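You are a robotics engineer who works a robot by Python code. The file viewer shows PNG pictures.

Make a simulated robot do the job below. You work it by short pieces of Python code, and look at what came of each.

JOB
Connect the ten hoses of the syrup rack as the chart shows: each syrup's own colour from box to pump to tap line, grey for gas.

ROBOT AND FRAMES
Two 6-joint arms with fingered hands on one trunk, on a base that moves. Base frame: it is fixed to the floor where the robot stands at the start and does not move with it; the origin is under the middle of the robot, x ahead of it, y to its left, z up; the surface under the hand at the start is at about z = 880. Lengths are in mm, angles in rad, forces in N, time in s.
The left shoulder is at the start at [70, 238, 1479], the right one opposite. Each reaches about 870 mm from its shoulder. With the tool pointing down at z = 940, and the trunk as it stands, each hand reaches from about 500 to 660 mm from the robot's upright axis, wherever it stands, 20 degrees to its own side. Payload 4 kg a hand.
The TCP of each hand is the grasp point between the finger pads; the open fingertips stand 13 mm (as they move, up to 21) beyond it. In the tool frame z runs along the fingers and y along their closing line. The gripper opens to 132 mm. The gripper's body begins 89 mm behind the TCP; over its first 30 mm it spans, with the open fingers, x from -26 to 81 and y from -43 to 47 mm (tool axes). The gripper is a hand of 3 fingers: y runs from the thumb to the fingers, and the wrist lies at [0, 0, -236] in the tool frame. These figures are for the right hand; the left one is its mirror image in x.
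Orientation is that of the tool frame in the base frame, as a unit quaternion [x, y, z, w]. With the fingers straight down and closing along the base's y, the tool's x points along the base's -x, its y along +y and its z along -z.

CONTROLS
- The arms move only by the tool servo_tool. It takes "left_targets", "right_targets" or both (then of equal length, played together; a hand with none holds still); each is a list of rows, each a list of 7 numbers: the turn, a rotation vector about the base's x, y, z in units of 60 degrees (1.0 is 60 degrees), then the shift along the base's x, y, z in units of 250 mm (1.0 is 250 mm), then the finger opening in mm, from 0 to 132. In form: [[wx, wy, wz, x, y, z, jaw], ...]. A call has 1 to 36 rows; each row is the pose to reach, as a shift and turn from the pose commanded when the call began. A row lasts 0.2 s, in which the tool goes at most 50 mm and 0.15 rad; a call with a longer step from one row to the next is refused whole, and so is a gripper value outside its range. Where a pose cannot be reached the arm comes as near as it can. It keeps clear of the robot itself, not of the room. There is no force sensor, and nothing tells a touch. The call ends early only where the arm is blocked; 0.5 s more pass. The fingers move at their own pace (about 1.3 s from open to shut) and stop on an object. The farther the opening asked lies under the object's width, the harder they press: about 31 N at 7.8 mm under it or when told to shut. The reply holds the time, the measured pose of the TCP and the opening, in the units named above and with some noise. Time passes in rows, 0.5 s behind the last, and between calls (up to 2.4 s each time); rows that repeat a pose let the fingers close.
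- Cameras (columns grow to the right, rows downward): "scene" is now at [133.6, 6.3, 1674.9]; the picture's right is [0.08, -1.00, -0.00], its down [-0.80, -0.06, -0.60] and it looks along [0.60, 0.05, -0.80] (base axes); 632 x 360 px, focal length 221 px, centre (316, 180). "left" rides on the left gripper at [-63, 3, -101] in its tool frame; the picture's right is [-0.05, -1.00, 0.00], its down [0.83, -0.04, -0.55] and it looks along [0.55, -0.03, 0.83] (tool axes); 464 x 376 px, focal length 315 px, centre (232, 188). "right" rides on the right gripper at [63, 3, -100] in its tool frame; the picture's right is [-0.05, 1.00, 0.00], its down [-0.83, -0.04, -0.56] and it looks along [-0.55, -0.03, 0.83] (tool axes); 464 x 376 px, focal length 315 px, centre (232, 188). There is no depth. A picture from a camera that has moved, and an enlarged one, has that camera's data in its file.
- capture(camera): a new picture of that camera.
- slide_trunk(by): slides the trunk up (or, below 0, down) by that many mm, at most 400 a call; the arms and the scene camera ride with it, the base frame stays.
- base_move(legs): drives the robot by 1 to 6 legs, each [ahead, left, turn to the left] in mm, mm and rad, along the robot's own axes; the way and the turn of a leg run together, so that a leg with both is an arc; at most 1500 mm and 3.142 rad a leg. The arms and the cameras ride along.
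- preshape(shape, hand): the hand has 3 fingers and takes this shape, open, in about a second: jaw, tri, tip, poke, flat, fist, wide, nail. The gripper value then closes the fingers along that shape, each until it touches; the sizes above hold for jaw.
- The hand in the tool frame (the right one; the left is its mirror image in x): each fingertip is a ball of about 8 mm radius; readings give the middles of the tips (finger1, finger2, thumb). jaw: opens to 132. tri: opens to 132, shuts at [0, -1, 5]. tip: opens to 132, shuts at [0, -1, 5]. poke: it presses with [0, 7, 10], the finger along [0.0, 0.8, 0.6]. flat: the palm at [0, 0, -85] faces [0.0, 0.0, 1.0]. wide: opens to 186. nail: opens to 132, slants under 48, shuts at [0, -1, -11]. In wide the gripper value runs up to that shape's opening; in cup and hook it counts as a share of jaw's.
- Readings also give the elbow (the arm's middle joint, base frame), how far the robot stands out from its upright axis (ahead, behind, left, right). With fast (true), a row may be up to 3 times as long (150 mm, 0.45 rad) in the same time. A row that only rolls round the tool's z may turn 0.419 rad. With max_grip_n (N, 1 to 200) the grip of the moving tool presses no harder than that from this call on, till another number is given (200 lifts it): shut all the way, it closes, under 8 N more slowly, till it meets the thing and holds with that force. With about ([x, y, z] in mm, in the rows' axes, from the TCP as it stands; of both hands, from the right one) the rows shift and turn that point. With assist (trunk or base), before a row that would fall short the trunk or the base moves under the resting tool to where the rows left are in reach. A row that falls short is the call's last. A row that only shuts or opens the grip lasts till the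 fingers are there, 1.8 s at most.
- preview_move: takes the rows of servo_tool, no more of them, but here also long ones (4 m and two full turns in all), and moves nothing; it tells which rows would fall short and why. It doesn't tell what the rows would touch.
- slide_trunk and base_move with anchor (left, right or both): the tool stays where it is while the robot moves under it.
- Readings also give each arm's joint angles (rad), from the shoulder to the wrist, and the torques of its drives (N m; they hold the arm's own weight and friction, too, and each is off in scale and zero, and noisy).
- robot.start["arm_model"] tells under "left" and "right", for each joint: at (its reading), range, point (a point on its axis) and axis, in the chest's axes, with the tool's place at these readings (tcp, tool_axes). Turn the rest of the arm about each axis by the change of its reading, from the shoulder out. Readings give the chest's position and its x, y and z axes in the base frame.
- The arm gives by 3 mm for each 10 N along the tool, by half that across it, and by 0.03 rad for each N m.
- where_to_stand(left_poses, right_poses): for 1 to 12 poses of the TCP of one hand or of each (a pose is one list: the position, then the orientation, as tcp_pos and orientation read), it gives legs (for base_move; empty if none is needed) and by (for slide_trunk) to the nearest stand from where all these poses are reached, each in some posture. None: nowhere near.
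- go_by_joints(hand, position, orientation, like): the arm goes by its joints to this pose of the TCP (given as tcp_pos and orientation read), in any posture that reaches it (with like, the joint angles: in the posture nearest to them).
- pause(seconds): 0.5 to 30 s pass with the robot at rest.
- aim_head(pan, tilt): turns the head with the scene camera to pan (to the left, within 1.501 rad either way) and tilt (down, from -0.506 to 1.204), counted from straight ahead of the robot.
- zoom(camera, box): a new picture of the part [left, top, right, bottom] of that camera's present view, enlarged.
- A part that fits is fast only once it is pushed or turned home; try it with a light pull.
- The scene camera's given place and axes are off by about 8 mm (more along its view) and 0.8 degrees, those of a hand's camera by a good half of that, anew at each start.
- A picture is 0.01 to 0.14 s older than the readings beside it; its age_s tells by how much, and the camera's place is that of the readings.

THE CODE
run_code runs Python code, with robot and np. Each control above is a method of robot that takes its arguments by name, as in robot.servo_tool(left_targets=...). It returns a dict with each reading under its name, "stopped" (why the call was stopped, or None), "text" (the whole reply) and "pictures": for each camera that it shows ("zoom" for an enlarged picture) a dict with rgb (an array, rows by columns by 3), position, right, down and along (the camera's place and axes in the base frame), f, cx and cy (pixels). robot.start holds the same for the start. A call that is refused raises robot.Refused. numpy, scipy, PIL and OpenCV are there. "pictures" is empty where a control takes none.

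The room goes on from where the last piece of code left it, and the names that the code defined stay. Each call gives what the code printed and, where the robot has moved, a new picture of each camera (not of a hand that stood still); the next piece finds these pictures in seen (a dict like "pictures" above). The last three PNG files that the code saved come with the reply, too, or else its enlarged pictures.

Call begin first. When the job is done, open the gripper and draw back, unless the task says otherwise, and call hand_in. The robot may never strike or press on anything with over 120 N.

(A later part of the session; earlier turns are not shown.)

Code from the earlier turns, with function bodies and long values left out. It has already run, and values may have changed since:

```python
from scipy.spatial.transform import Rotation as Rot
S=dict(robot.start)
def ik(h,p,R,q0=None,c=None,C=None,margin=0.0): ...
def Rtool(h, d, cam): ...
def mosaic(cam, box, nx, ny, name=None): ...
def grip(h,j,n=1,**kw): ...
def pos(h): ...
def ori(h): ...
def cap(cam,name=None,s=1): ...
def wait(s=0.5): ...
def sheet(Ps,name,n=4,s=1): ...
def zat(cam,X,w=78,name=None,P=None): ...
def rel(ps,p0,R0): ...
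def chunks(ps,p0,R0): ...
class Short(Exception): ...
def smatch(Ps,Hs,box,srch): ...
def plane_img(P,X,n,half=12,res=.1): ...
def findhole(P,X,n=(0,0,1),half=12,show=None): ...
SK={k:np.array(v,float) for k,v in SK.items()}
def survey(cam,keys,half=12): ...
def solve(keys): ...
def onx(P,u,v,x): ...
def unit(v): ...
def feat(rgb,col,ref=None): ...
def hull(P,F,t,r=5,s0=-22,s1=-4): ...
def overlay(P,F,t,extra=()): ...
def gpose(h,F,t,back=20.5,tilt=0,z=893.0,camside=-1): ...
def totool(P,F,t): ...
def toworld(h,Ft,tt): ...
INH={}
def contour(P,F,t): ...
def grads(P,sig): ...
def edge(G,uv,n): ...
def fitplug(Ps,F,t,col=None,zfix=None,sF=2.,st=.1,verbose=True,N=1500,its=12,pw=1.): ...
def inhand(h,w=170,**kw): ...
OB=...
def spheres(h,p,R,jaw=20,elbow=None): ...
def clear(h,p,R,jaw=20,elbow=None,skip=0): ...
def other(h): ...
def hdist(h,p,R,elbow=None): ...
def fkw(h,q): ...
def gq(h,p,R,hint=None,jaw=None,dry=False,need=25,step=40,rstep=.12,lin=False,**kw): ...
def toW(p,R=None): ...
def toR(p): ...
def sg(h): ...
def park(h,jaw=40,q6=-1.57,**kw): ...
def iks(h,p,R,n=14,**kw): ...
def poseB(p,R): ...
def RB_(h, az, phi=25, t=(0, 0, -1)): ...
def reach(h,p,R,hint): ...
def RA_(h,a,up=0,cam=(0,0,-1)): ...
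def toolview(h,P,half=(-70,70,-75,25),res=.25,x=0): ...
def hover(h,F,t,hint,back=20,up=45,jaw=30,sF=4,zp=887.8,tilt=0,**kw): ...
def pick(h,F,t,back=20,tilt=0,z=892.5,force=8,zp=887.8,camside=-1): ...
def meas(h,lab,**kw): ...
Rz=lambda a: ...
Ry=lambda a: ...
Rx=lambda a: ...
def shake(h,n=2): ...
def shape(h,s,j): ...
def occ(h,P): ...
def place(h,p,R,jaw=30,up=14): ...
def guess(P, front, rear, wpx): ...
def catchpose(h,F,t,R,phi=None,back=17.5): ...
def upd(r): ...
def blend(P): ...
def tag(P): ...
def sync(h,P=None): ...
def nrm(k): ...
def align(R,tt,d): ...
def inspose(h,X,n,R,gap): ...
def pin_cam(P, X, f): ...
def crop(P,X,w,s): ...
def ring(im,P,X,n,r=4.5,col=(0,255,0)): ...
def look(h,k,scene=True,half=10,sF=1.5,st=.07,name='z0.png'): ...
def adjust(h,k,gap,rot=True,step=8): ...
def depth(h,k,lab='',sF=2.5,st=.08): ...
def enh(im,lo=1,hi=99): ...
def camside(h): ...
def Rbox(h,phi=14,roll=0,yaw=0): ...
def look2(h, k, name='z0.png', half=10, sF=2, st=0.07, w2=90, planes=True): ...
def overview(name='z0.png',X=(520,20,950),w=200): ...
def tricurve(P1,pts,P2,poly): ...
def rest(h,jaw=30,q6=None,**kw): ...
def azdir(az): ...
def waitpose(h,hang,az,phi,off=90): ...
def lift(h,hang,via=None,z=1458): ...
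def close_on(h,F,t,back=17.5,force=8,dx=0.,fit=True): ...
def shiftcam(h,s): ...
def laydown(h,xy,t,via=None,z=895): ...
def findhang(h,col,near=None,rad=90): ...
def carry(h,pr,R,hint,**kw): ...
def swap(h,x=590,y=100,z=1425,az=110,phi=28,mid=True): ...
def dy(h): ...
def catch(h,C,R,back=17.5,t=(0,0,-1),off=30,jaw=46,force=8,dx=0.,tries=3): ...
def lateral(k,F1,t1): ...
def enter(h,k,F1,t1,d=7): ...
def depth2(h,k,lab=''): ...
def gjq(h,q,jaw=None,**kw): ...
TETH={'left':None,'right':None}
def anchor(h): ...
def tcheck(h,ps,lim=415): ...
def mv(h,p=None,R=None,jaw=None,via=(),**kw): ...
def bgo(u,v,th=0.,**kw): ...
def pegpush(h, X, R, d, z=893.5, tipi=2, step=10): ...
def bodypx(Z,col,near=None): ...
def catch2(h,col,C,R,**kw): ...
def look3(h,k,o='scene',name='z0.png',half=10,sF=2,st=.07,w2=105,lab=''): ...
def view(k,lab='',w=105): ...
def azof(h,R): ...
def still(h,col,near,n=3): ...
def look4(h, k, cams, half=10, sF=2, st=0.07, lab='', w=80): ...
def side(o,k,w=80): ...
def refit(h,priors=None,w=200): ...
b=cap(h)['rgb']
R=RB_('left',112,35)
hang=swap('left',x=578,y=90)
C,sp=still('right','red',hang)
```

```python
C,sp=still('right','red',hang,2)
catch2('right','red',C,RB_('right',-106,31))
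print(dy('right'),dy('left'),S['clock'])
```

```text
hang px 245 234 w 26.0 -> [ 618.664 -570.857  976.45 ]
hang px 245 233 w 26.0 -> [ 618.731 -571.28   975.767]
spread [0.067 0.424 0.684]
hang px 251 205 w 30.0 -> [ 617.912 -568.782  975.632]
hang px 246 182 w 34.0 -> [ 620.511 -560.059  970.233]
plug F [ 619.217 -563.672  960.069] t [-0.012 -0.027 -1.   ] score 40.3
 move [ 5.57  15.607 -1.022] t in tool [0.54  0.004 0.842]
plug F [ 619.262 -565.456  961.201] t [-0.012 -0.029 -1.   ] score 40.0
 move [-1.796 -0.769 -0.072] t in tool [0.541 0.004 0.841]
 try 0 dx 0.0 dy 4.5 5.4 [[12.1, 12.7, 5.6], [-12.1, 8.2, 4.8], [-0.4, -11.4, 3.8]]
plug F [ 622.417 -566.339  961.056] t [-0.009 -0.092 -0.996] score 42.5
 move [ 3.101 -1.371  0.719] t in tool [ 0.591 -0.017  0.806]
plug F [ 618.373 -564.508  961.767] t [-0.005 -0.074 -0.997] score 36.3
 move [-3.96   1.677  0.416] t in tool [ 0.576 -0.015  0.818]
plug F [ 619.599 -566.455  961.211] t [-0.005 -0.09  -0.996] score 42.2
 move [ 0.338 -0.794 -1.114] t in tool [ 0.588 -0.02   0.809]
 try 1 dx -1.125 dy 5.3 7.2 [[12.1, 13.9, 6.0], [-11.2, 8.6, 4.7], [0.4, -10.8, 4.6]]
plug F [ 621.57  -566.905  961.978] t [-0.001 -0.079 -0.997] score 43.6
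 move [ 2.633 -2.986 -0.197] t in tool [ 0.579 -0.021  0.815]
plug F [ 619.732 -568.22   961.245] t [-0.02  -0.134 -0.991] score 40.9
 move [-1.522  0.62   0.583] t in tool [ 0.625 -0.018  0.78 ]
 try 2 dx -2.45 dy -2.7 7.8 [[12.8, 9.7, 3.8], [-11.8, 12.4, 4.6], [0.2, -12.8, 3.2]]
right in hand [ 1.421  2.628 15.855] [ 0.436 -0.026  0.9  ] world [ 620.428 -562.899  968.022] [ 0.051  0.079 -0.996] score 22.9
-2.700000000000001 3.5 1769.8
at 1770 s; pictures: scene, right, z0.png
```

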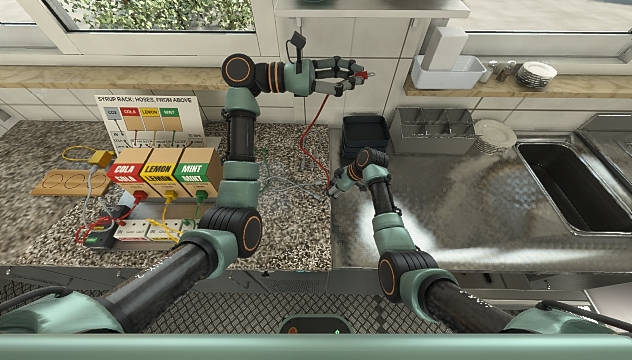

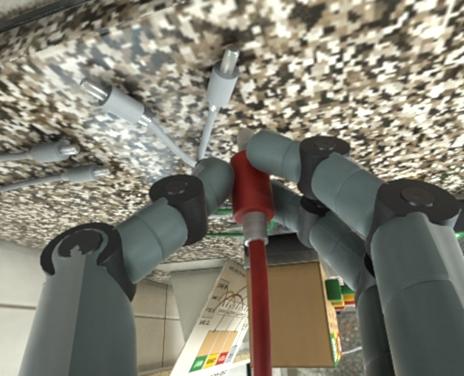

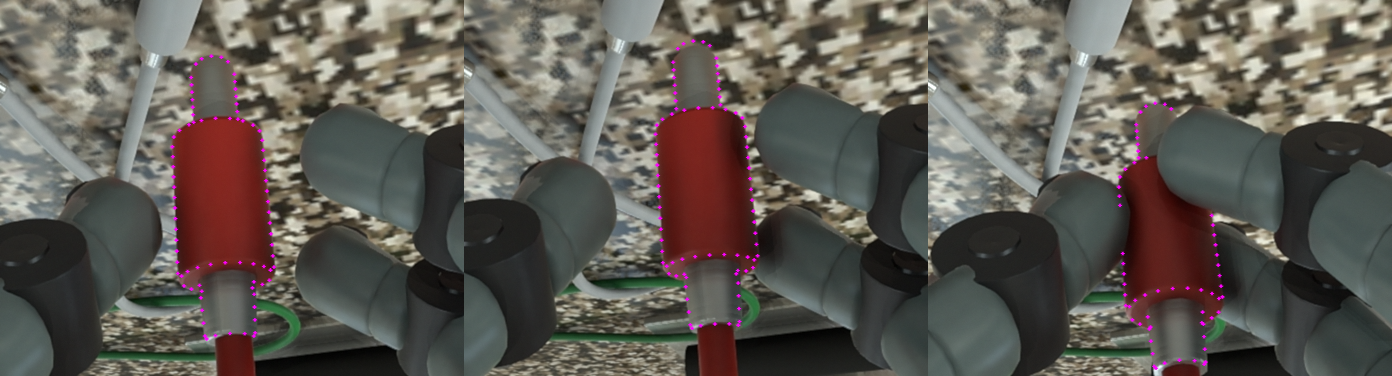

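```python
def unswap(h,z=1110):
    o=other(h); s=sg(h)
    p,R=toW([545,-s*130,z-20],RB_(o,-s*112,34)); mv(o,p,R,via=[(pos(o)+[-10,-s*50,40],None,None)],step=30,quiet=True)
    mv(h,toW([578,-s*40,1330]),step=35,quiet=True)
    gq(h,*toW([550,s*70,z+40],Rtool(h,[.15,-s*.85,-.5],[-.8,s*.1,-.4])),hint=[.3,0,0,1.5,1,-1.5,-1.7],step=35,rstep=.12,quiet=True)
    gq(h,*toW([540,s*130,z],RB_(h,s*125,32)),hint=[.3,0,0,1.6,.5,-1.6,-2.4],step=35,rstep=.12,quiet=True,lin=True)
    TETH['right']='left';TETH['left']='right'
unswap('left')
print(dy('right'),dy('left'),S['clock'])
sheet([cap('left')['rgb'],cap('right')['rgb']],'z0.png',2)
overview('z1.png',(580,-520,1100),260);
```

```text
-1.8000000000000007 3.5 1782.0
at 1786 s; pictures: scene, right, left, z0.png, z1.png
```

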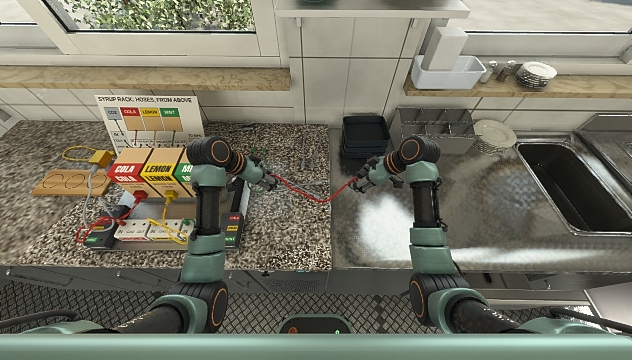

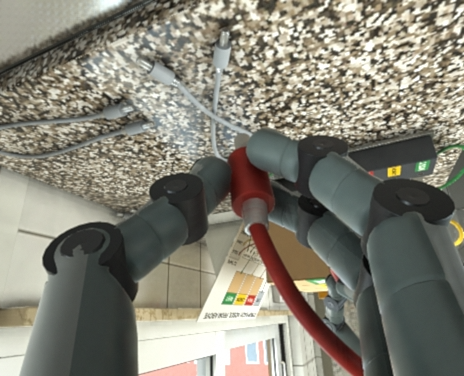

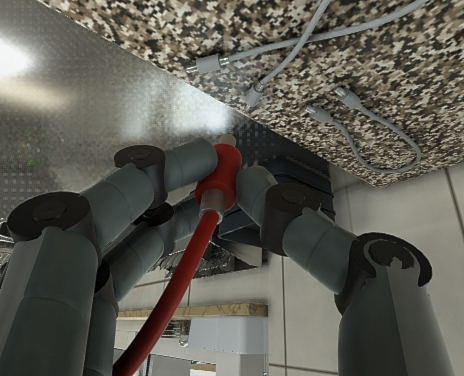

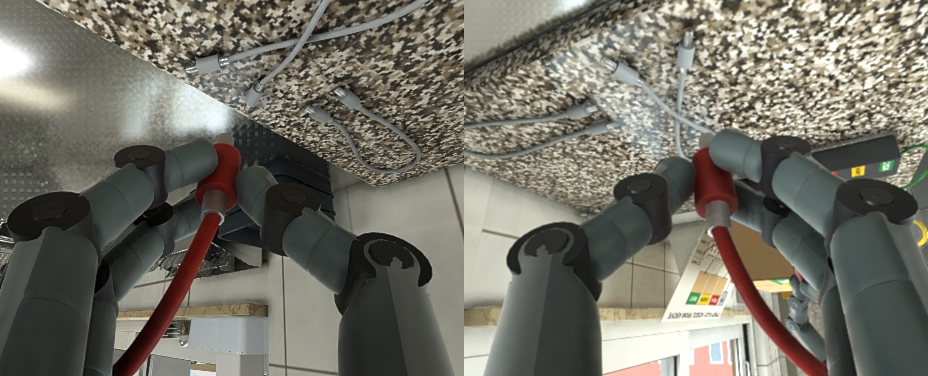

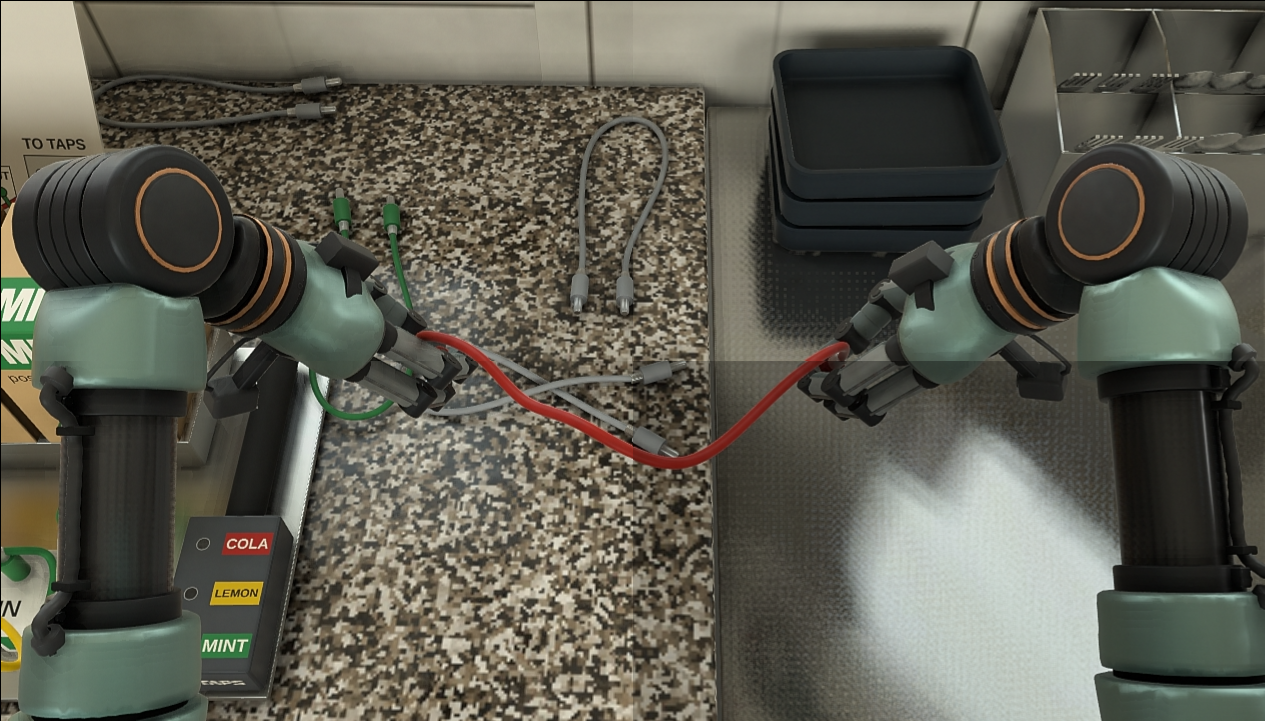

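```python
def seated(k):
    X=SK[k]; OB['p_'+k]=[X[0]-7,X[0]+7,X[1]-7,X[1]+7,X[2],X[2]+26]; OB['f_'+k]=[X[0]-4,X[0]+4,X[1]-4,X[1]+4,X[2],X[2]+37]
for k in ('gIN','Cin','Lin','Min'): seated(k)
bgo(-45,-65,0)
h='left';k='Cout'
INH[h]=(np.array([-4.,2.,23.]),unit([-.2,-.12,.97])); a=refit(h)
def upright(h,az):
    R=align(ori(h),INH[h][1],[0,0,-1]); c=R.apply([-sg(h),0,0]); return Rot.from_euler('z',az-np.degrees(np.arctan2(c[1],c[0])),degrees=True)*R
R=upright(h,140); p,R=inspose(h,SK[k],nrm(k),R,45); print(p,R.apply([0,0,1]),clear(h,p-[0,0,61],R,8),clear(h,p-[0,0,61],R,26))
q,e=ik(h,p,R,q0=S['left_joint angles']); print(q,e,toR(p-R.apply([0,0,236])))
sheet([a],'z0.png',1)
```

```text
base [-46.12  -68.759   0.004] 
left refit [-2.956  1.703 23.415] [-0.136 -0.105  0.985] world t [ 0.315 -0.271 -0.91 ] score 27.6 dy 3.0 7.8 1792.5
[ 504.977   99.848 1017.988] [ 0.035 -0.169 -0.985] (3.2, 'f_Lin', 3) (1.5, 'f_Lin', 3)
[ 0.419 -0.087  0.     1.405  0.09  -1.784 -2.223] 1.6906900984582583e-13 [ 543.604  206.207 1250.463]
at 1794 s; pictures: scene, right, left, z0.png
```

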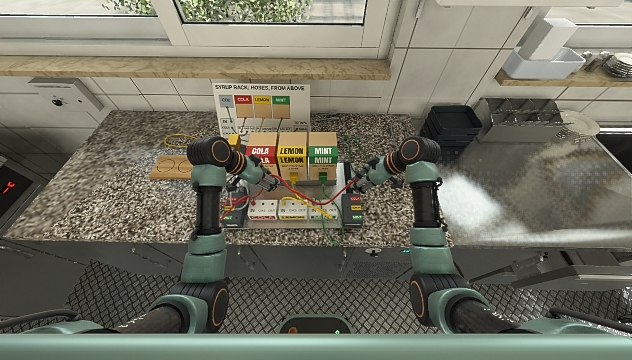

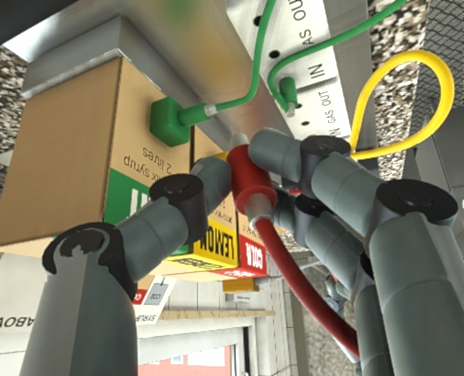

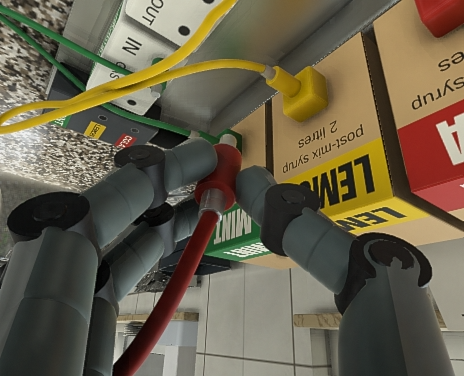

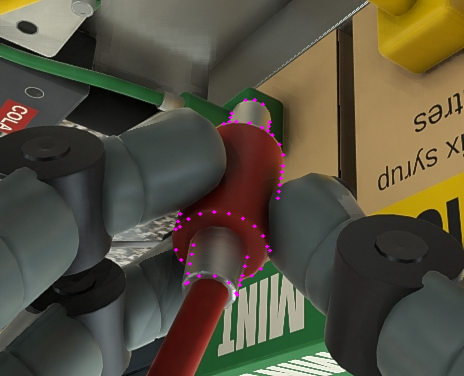

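```python
R=upright(h,122); p,R=inspose(h,SK[k],nrm(k),R,12); print(clear(h,p-[0,0,28],R,8),clear(h,p-[0,0,28],R,26))
mv(h,p,R,via=[(p+[0,0,70],R,None)],step=25)
err,t1=look(h,k,scene=False,sF=2,st=.12); print(dy('left'),dy('right'),S['clock'])
overview('z1.png',(500,0,1020),200);
```

```text
(9.2, 'f_Lin', 3) (6.1, 'p_Lin', 1)
left [506.827  99.504 985.1  ] q [ 0.449 -0.077  0.     1.262  0.105 -1.726 -2.548] gap 7.8
hole (array([-0.24 ,  0.626,  0.   ]), np.float64(4.47), 72) 
left in hand [-3.351  1.642 21.696] [-0.097 -0.12   0.988] score 22.6 | tip-hole [ 1.266 -0.14  13.526] tilt [ 0.029 -0.026  0.001]
3.0 1.4000000000000004 1799.2
at 1804 s; pictures: scene, left, z0.png, z1.png
```

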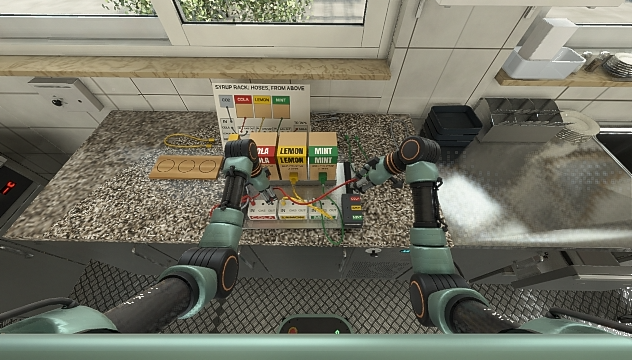

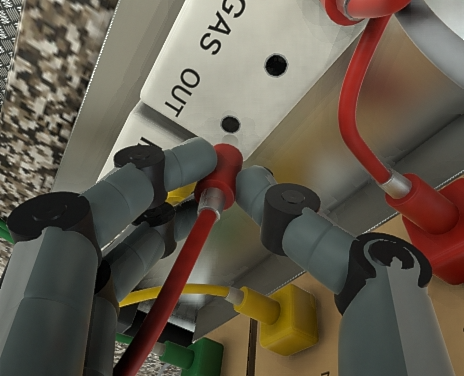

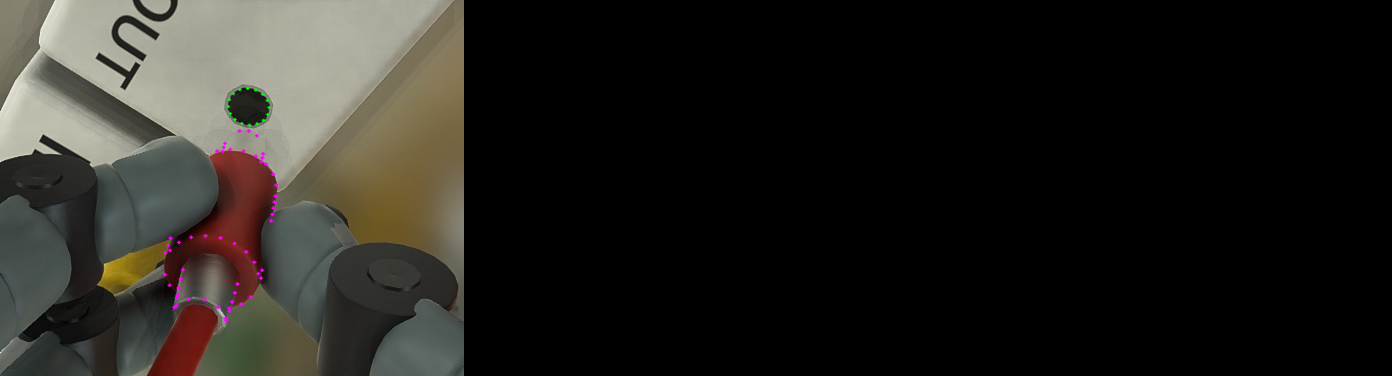

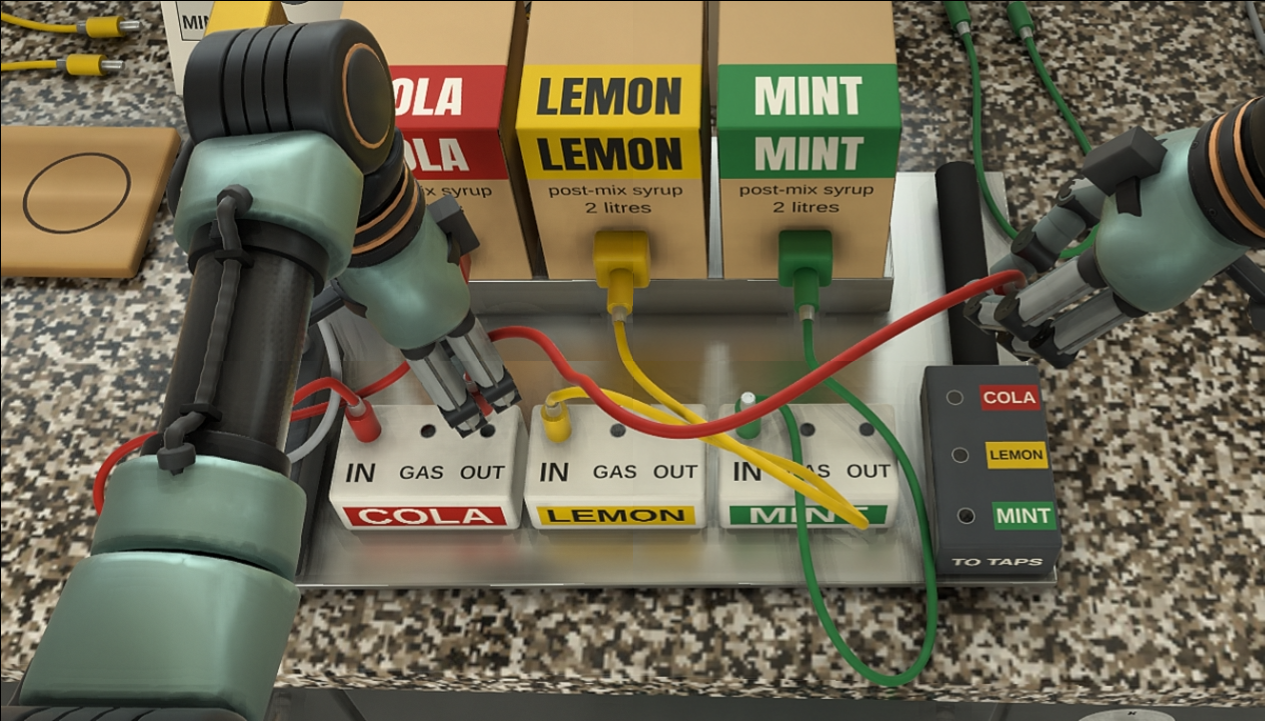

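```python
adjust(h,k,5,rot=True)
err,t1=look(h,k,scene=False); lat,g=lateral(k,look.F,look.t); ims=[ring(overlay(look.Z,look.F-look.eh,look.t),look.Z,SK[k]-look.eh,nrm(k))]
if np.linalg.norm(lat)<2:
    enter(h,k,look.F,look.t,7); ims.append(depth(h,k,'entered')); print(S['left_joint torques'])
sheet(ims,'z0.png',2); print(dy('left'),dy('right'),S['clock'])
```

```text
hole (array([0.495, 0.609, 0.   ]), np.float64(4.57), 53) 
left in hand [-3.596  1.329 21.706] [-0.092 -0.143  0.985] score 23.9 | tip-hole [-0.098  0.5    5.434] tilt [0.025 0.006 0.   ]
entered front face above socket 12.3 lateral [-1.738 -0.777  0.   ] tilt [0.012 0.024 0.   ] in hand [-3.764  1.565 21.997] score 26.8 7.7 [[-12.0, 12.8, 5.0], [12.1, 9.1, 4.5], [0.3, -11.0, 3.2]] tcp [505.565  97.179 967.95 ]
[13.2, -1.47, 0.08, 4.56, 0.09, 0.28, -0.01]
3.700000000000001 1.299999999999999 1813.0
at 1814 s; pictures: scene, left, z0.png
```

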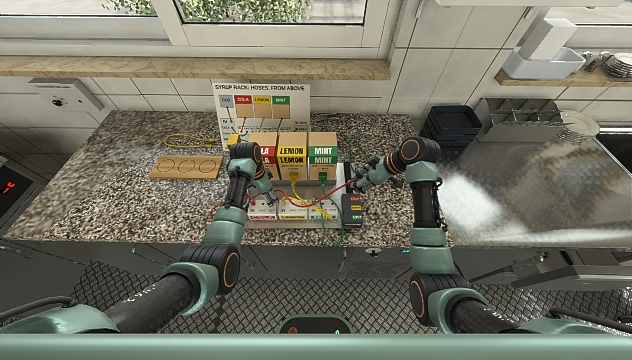

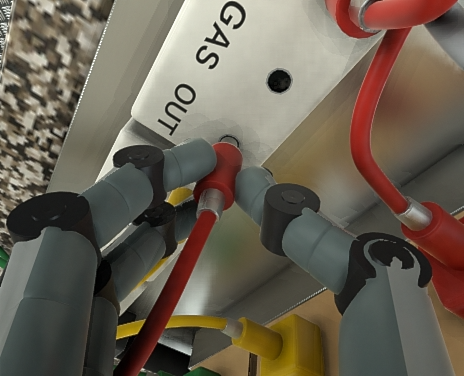

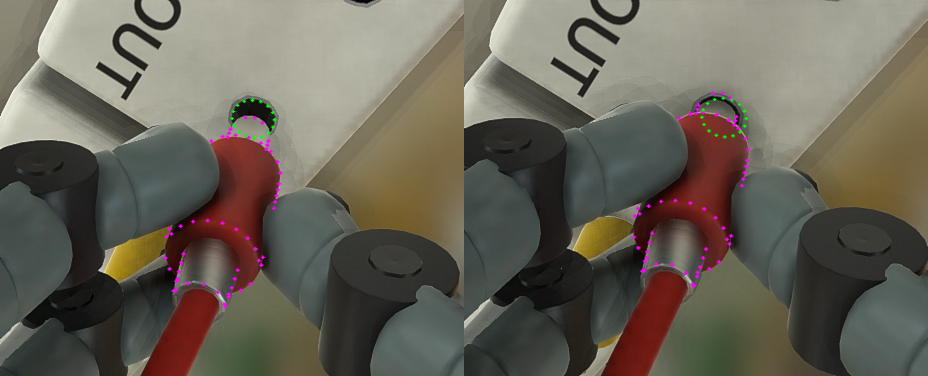

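```python
def pushin(h,k,steps=(8,5,4,4,3),force=16,obs=None):
    n=nrm(k); ims=[]; p0=pos(h).copy(); t0=np.array(S[h+'_joint torques']); tot=0
    for i,d in enumerate(steps):
        if i==1 and force: grip(h,0,1,max_grip_n=force)
        mv(h,pos(h)-n*d,step=3,quiet=True); tot+=d
        print('cmd',tot,'moved %.1f'%((p0-pos(h))@n),'dtau',np.round(np.array(S[h+'_joint torques'])-t0,1)[[0,1,3]],'dy %.1f'%dy(h),S[h+'_finger_gap'])
        if i>=len(steps)-3: ims.append(side(obs,k) if obs else zat(h,SK[k]+12*n,170)['rgb'])
    return ims
ims=pushin(h,k); ims.append(depth(h,k,'end')); sheet(ims,'z0.png',4,.8)
```

```text
cmd 8 moved 5.3 dtau [-3.3 -0.2 -0.8] dy 3.7 8.4
cmd 13 moved 7.4 dtau [-4.2 -0.6 -2.6] dy 5.1 8.7
cmd 17 moved 13.1 dtau [-4.5 -1.9 -1.8] dy 5.1 8.4
cmd 21 moved 13.5 dtau [-6.3 -1.3 -3.7] dy 5.1 8.4
cmd 24 moved 15.9 dtau [-7.4 -1.6 -4.3] dy 8.9 8.9
end front face above socket 0.4 lateral [-1.112 -0.274  0.   ] tilt [ 0.017 -0.011  0.   ] in hand [-2.794  4.589 17.658] score 18.4 8.9 [[-11.7, 13.9, 4.6], [12.4, 5.0, 4.4], [-0.4, -8.4, 1.8]] tcp [507.947  99.404 951.311]
at 1829 s; pictures: scene, left, z0.png
```

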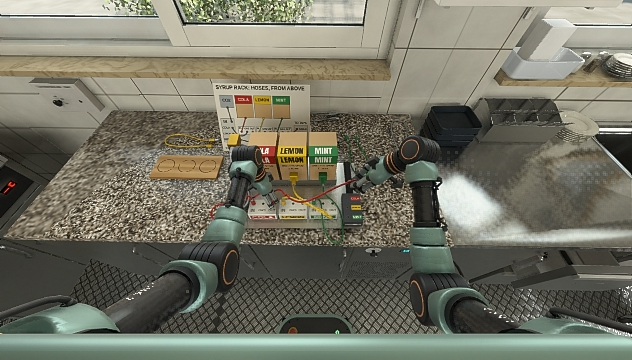

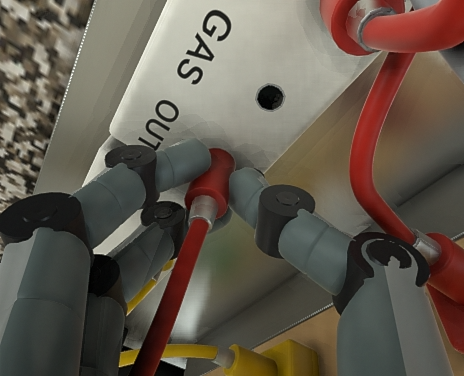

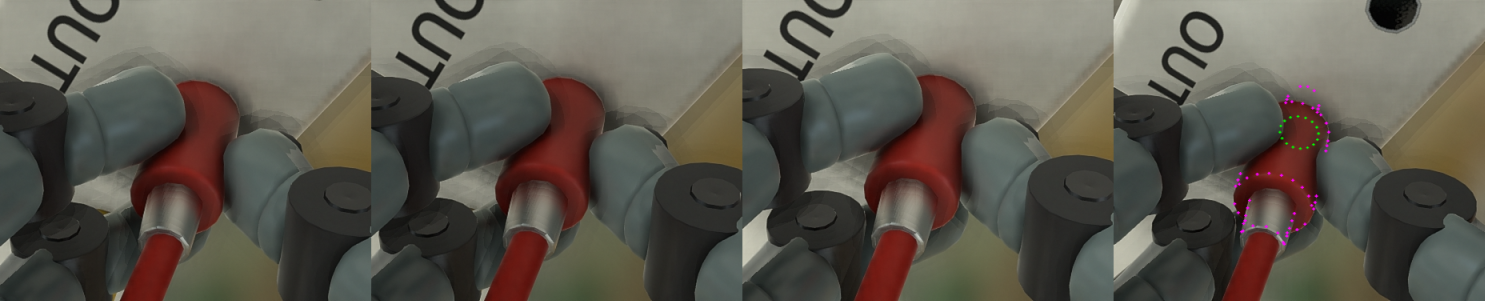

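```python
n=nrm(k); mv(h,pos(h)+n*11,step=6,quiet=True)
grip(h,26,1,max_grip_n=10); TETH['left']=None; TETH['right']=SK[k]+30*n; seated(k)
c=azdir(122)
mv(h,pos(h)+70*c+[0,0,110],via=[(pos(h)+8*c+[0,0,30],None,None),(pos(h)+35*c+[0,0,65],None,None)],step=20,quiet=True)
a=zat(h,SK[k]+15*n,130)['rgb']
h='right';k='tC'
INH[h]=(np.array([5.,2.,20.]),unit([.35,-.05,.93])); b=refit(h)
R=upright(h,-125); p,R=inspose(h,SK[k],nrm(k),R,14); print(p,R.apply([0,0,1]),clear(h,p-[0,0,30],R,8),toR(p-R.apply([0,0,236])))
sheet([a,b],'z0.png',2)
```

```text
Traceback (most recent call last):
  File "code221", line 4, in <module>
    mv(h,pos(h)+70*c+[0,0,110],via=[(pos(h)+8*c+[0,0,30],None,None),(pos(h)+35*c+[0,0,65],None,None)],step=20,quiet=True)
    ~~^^^^^^^^^^^^^^^^^^^^^^^^^^^^^^^^^^^^^^^^^^^^^^^^^^^^^^^^^^^^^^^^^^^^^^^^^^^^^^^^^^^^^^^^^^^^^^^^^^^^^^^^^^^^^^^^^^^
  File "code125", line 14, in mv
    tcheck(h,[np.array(w[0],float) for w in list(via)+[(p,)] if w[0] is not None]+[pos(h)]); return _mv0(h,p,R,jaw,via=via,**kw)
                                                                                                    ~~~~^^^^^^^^^^^^^^^^^^^^^^^^
  File "code19", line 38, in mv
    if 'every row is in reach' not in t: raise Short(t.split('\n')[0])
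                                         ^^^^^^^^^^^^^^^^^^^^^^^^^^^^^
Short: left hand would fall short: row 8 (row 8: joint 5 at its end (1 is at the shoulder); short by 6.0 mm and 0.0 rad; no clear posture reaches the last pose from here; it does with the base -71.0 mm ahead and 71.0 to the left; it does with the tool turned by [0.175, -0.192, 0.017] rad about the base axes; with assist the robot looks for a place from which the rows are in reach)
at 1836 s; pictures: scene, left
```

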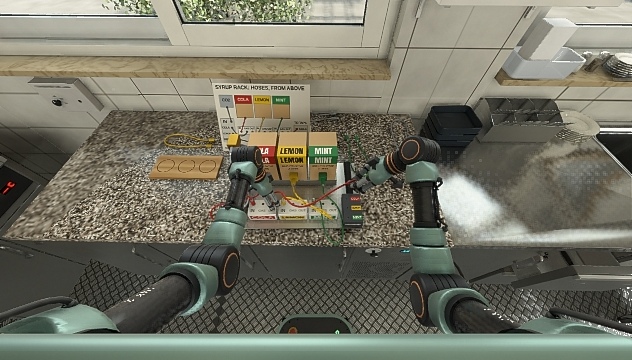

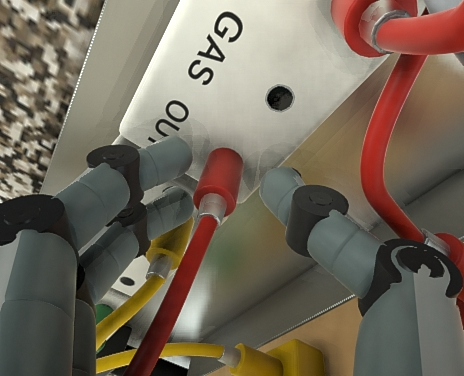

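```python
h='left';k='Cout'
c=azdir(135)
mv(h,pos(h)+100*c+[0,0,110],RB_(h,135,32),via=[(pos(h)+8*c+[0,0,30],ori(h),None),(pos(h)+35*c+[0,0,65],RB_(h,125,16),None)],step=20,quiet=True)
a=zat(h,SK[k]+15*n,130)['rgb']
h='right';k='tC'
INH[h]=(np.array([5.,2.,20.]),unit([.35,-.05,.93])); b=refit(h)
R=upright(h,-125); p,R=inspose(h,SK[k],nrm(k),R,14); print(p,R.apply([0,0,1]),clear(h,p-[0,0,30],R,8),toR(p-R.apply([0,0,236])))
sheet([a,b],'z0.png',2)
```

```text
right refit [ 5.163 -0.927 22.967] [ 0.274 -0.183  0.944] world t [ 0.278  0.211 -0.937] score 26.3 dy 0.1 7.1 1841.7
[ 532.505 -190.321  981.769] [-0.001  0.33  -0.944] (8.8, 'tap', 8) [ 578.138 -201.678 1204.575]
at 1844 s; pictures: scene, left, z0.png
```

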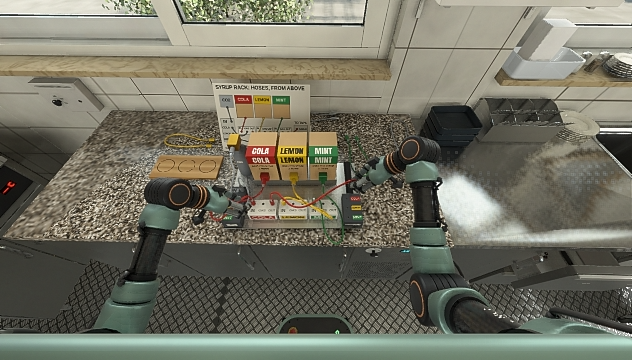

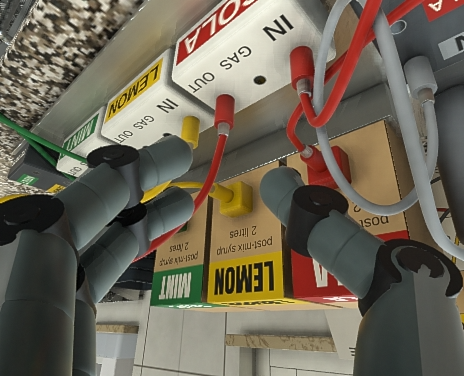

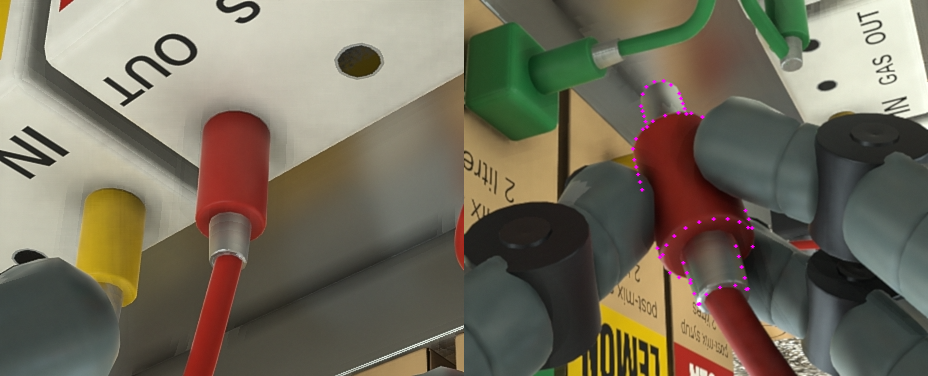

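```python
mv('left',pos('left')+[-45,0,30],RB_('left',140,40),step=30,quiet=True)
bgo(-30,-25,0)
R=upright(h,-160); p,R=inspose(h,SK[k],nrm(k),R,13); print(p,toR(p-R.apply([0,0,236])))
mv(h,p,R,via=[(p+[0,0,60],R,None)],step=25,rstep=.1)
err,t1=look(h,k,scene=False,sF=2,st=.12); print(dy('right'),S['clock'])
overview('z1.png',(500,-40,1020),200);
```

```text
base [-30.115 -21.343   0.001] 
[ 530.391 -190.982  980.769] [ 515.906 -234.067 1203.575]
right [ 528.818 -195.211  980.4  ] q [ 0.3    0.     0.     1.435  0.276 -1.534 -1.932] gap 7.6
hole (array([-0.319, -0.639,  0.   ]), np.float64(4.48), 72) 
right in hand [ 4.081 -0.458 22.107] [ 0.263 -0.217  0.94 ] score 24.2 | tip-hole [ 0.981 -3.46  14.509] tilt [ 0.027 -0.03   0.001]
0.0 1853.8
at 1860 s; pictures: scene, right, left, z0.png, z1.png
```

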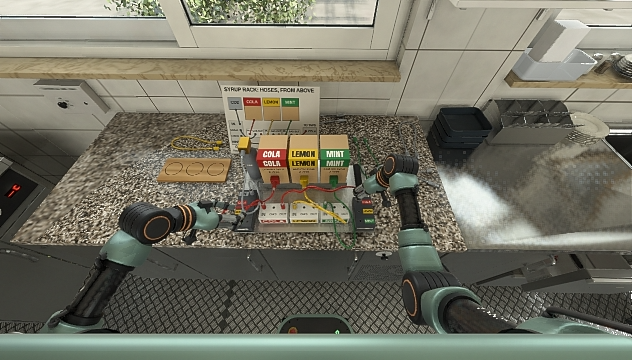

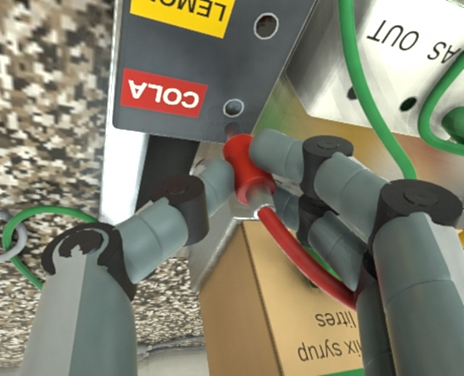

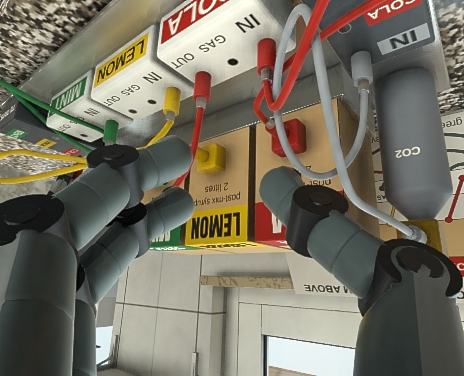

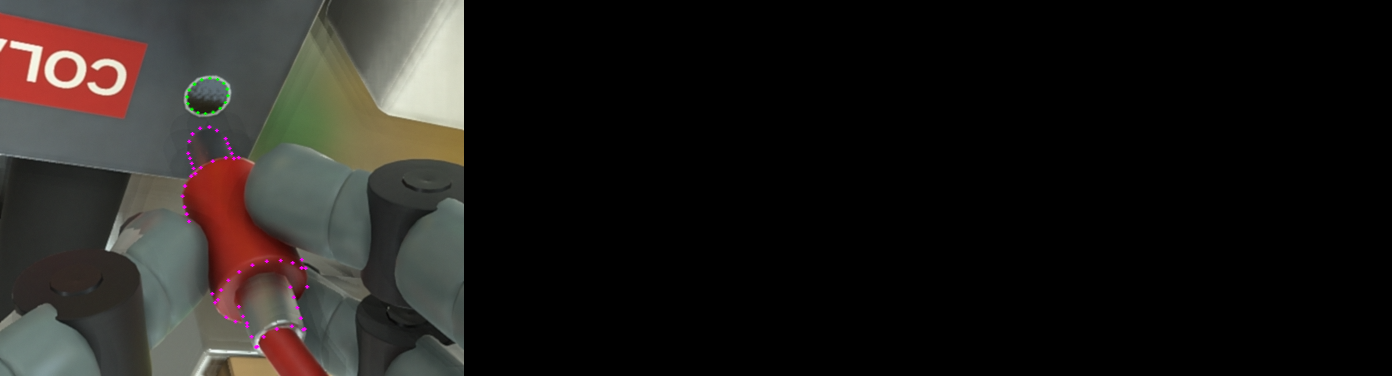

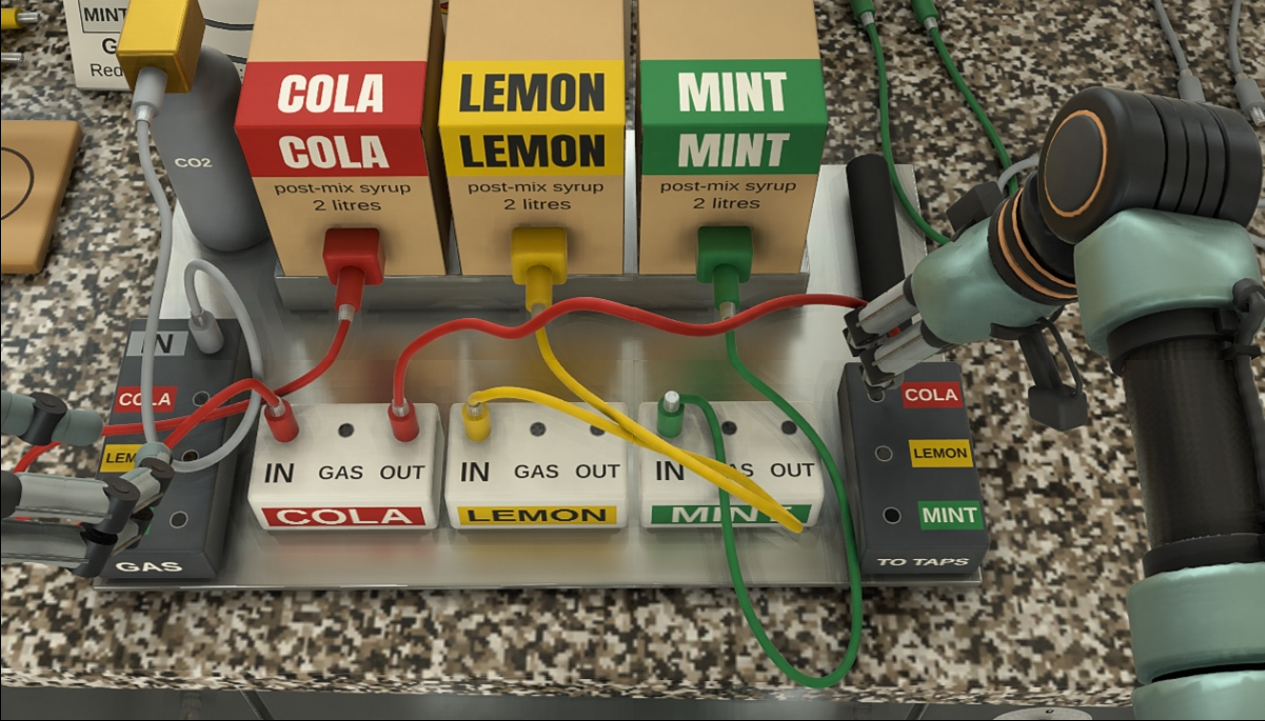

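```python
def fine(h,k,gap=5,d=7,tries=2,lim=1.8):
    ims=[]
    for i in range(tries):
        adjust(h,k,gap,rot=True)
        err,t1=look(h,k,scene=False); lat,g=lateral(k,look.F,look.t)
        if np.linalg.norm(lat)<lim: break
    ims=[ring(overlay(look.Z,look.F-look.eh,look.t),look.Z,SK[k]-look.eh,nrm(k))]
    if np.linalg.norm(lat)<lim:
        enter(h,k,look.F,look.t,d); ims+=[depth(h,k,'entered'),enh(zat(h,SK[k],90)['rgb'])]; print(S[h+'_joint torques'])
    sheet(ims,'z0.png',3); print(dy('left'),dy('right'),S['clock'])
fine(h,k)
```

```text
hole (array([-1.404,  0.815,  0.   ]), np.float64(4.45), 52) 
right in hand [ 4.001 -0.748 22.336] [ 0.259 -0.224  0.94 ] score 26.2 | tip-hole [-0.093 -0.356  5.585] tilt [ 0.007 -0.004  0.   ]
entered front face above socket 9.6 lateral [-0.164 -1.116  0.   ] tilt [-0.032 -0.053  0.002] in hand [ 5.062 -0.866 21.978] score 24.8 8.0 [[11.7, 9.9, 4.2], [-12.3, 11.8, 4.5], [0.3, -11.7, 3.1]] tcp [ 529.391 -191.725  960.284]
[9.91, -0.08, 0.45, 4.49, 0.17, 0.09, -0.02]
0.1999999999999993 -1.9000000000000004 1868.6
at 1869 s; pictures: scene, right, z0.png
```

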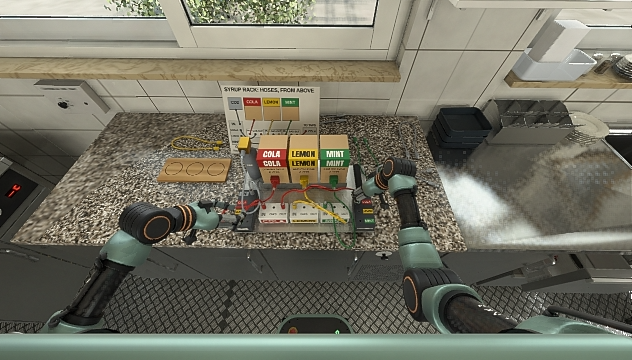

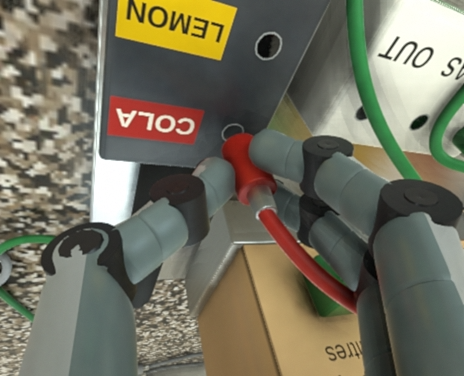

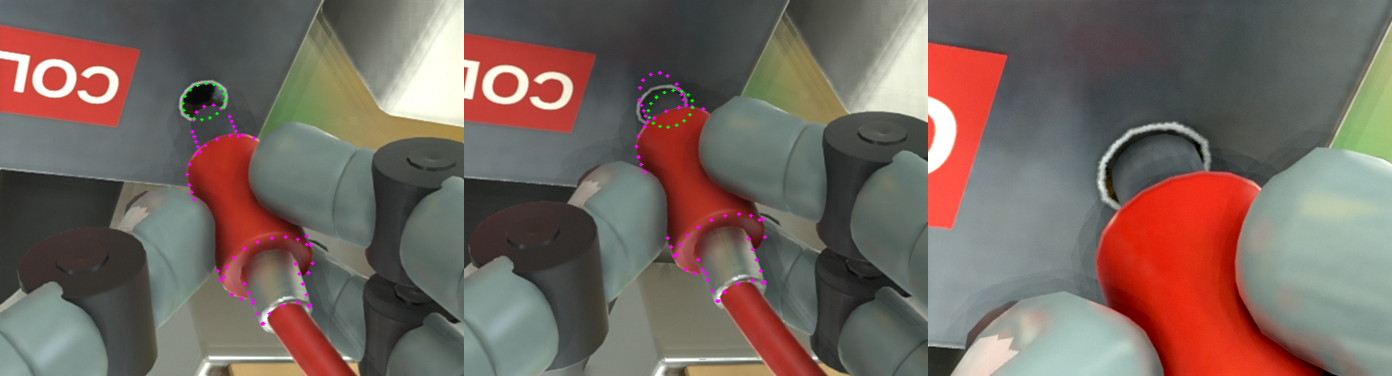

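```python
mv(h,pos(h)+[-.5,-.8,0],step=3,quiet=True)
ims=pushin(h,k,(6,5,4,3,3)); ims.append(depth(h,k,'end')); sheet(ims,'z0.png',4,.8)
```

```text
cmd 6 moved 4.1 dtau [-0.1  0.3 -1.1] dy -1.9 8.0
cmd 11 moved 6.2 dtau [-2.5  0.4 -2.9] dy -1.9 7.2
cmd 15 moved 12.0 dtau [-1.9 -0.5 -2.2] dy -1.9 7.2
cmd 18 moved 12.5 dtau [-3.9 -0.6 -4.1] dy -1.9 7.5
cmd 21 moved 12.4 dtau [-5.2 -0.7 -5.2] dy -1.9 7.5
end front face above socket -0.6 lateral [ 0.533 -0.5    0.   ] tilt [-0.047 -0.034  0.002] in hand [ 4.565  0.401 20.769] score 20.2 7.5 [[11.8, 9.9, 3.4], [-12.3, 11.8, 4.5], [0.0, -10.2, 3.4]] tcp [ 530.144 -192.136  948.527]
at 1873 s; pictures: scene, right, z0.png
```

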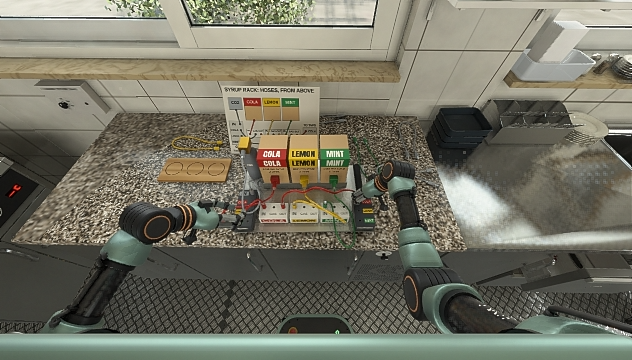

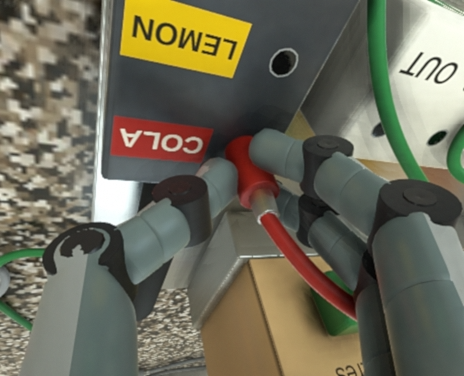

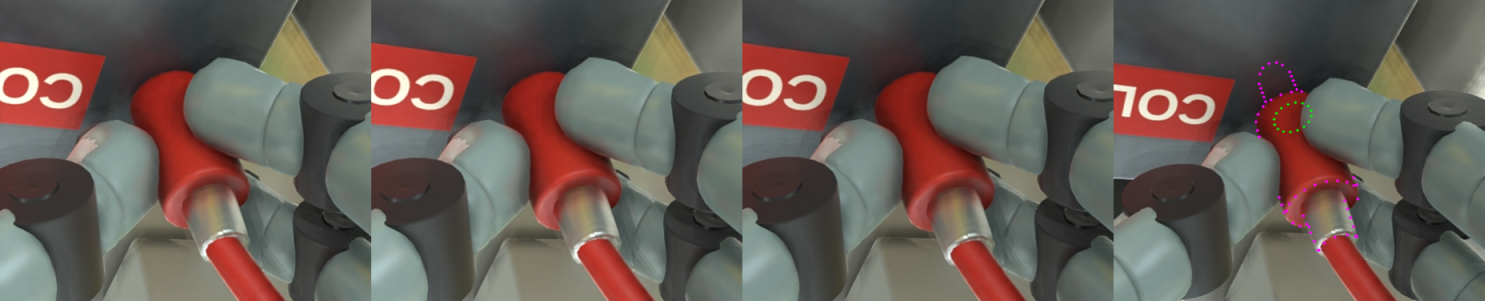

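```python
def letgo(h,k,pull=13,jaw=28,up=110,out=90):
    n=nrm(k); t0=np.array(S[h+'_joint torques']); p0=pos(h).copy()
    mv(h,pos(h)+n*pull,step=6,quiet=True); print('pull: moved %.1f'%((pos(h)-p0)@n),np.round(np.array(S[h+'_joint torques'])-t0,1)[[0,1,3]])
    grip(h,jaw,1,max_grip_n=10); TETH[h]=None; seated(k)
    if TETH[other(h)] is not None: TETH[other(h)]=SK[k]+30*n
    c=unit(ori(h).apply([-sg(h),0,0])*[1,1,0]); az=np.degrees(np.arctan2(c[1],c[0]))
    mv(h,pos(h)+35*c+[0,0,45],via=[(pos(h)+8*c+[0,0,18],None,None)],step=15,quiet=True); a=cap(h)['rgb']
    if up:
        mv(h,pos(h)+(out-35)*c+[0,0,up-45],RB_(h,az,35),step=25,quiet=True)
    return [a,zat(h,SK[k]+15*n,130)['rgb']]
ims=letgo(h,k); sheet(ims,'z0.png',2)
rest('right',quiet=True); mv('left',pos('left')+[-20,30,60],step=30,quiet=True); rest('left',quiet=True)
overview('z1.png',(500,20,1000),200);
```

```text
pull: moved 2.1 [ 6.6 -0.9  6.6]
Traceback (most recent call last):
  File "code226", line 12, in <module>
    rest('right',quiet=True); mv('left',pos('left')+[-20,30,60],step=30,quiet=True); rest('left',quiet=True)
                              ~~^^^^^^^^^^^^^^^^^^^^^^^^^^^^^^^^^^^^^^^^^^^^^^^^^^^
  File "code125", line 14, in mv
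    tcheck(h,[np.array(w[0],float) for w in list(via)+[(p,)] if w[0] is not None]+[pos(h)]); return _mv0(h,p,R,jaw,via=via,**kw)
                                                                                                    ~~~~^^^^^^^^^^^^^^^^^^^^^^^^
  File "code19", line 38, in mv
    if 'every row is in reach' not in t: raise Short(t.split('\n')[0])
                                         ^^^^^^^^^^^^^^^^^^^^^^^^^^^^^
Short: left hand would fall short: row 3 (row 3: the arm can't take that pose from this posture; short by 8.0 mm and 0.0 rad; the last pose is in reach with the trunk moved by -350.0 mm; with assist the robot looks for a place from which the rows are in reach)
at 1881 s; pictures: scene, right, z0.png
```

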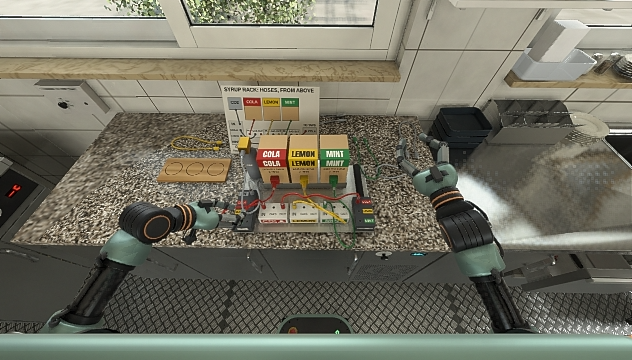

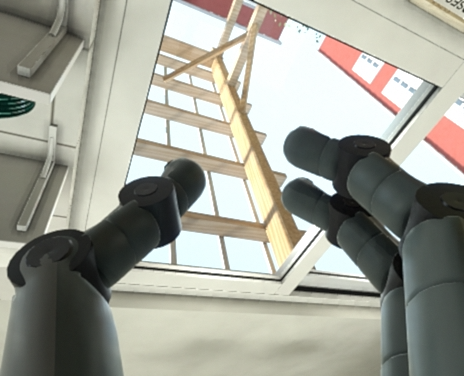

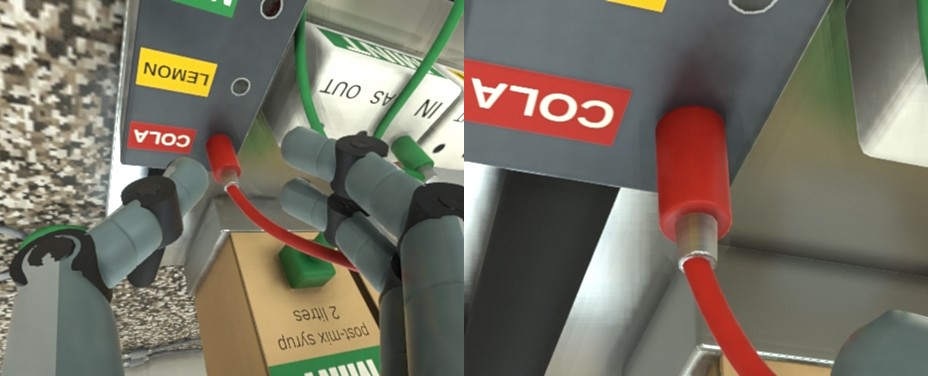

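```python
rest('left',quiet=True)
Pa=overview('z0.png',(500,20,1000),200)
Ro=Rtool('right',[.05,.97,.15],[0,0,1])
gq('right',[480,-330,1080],Ro,hint=[.1,.3,0,1.7,1.3,-1.3,.3],jaw=110,lin=True,quiet=True)
Pr=mosaic('right',[80,30,380,273],2,2,'z1.png')
```

```text
Traceback (most recent call last):
  File "code227", line 4, in <module>
    gq('right',[480,-330,1080],Ro,hint=[.1,.3,0,1.7,1.3,-1.3,.3],jaw=110,lin=True,quiet=True)
    ~~^^^^^^^^^^^^^^^^^^^^^^^^^^^^^^^^^^^^^^^^^^^^^^^^^^^^^^^^^^^^^^^^^^^^^^^^^^^^^^^^^^^^^^^
  File "code31", line 35, in gq
    if e>1: raise Short('no ik %s %.1f'%(q1,e))
            ^^^^^^^^^^^^^^^^^^^^^^^^^^^^^^^^^^^
Short: no ik [ 0.664  0.481  0.     0.188  1.828 -1.986 -0.621] 30.2
at 1884 s; pictures: scene, left, z0.png
```

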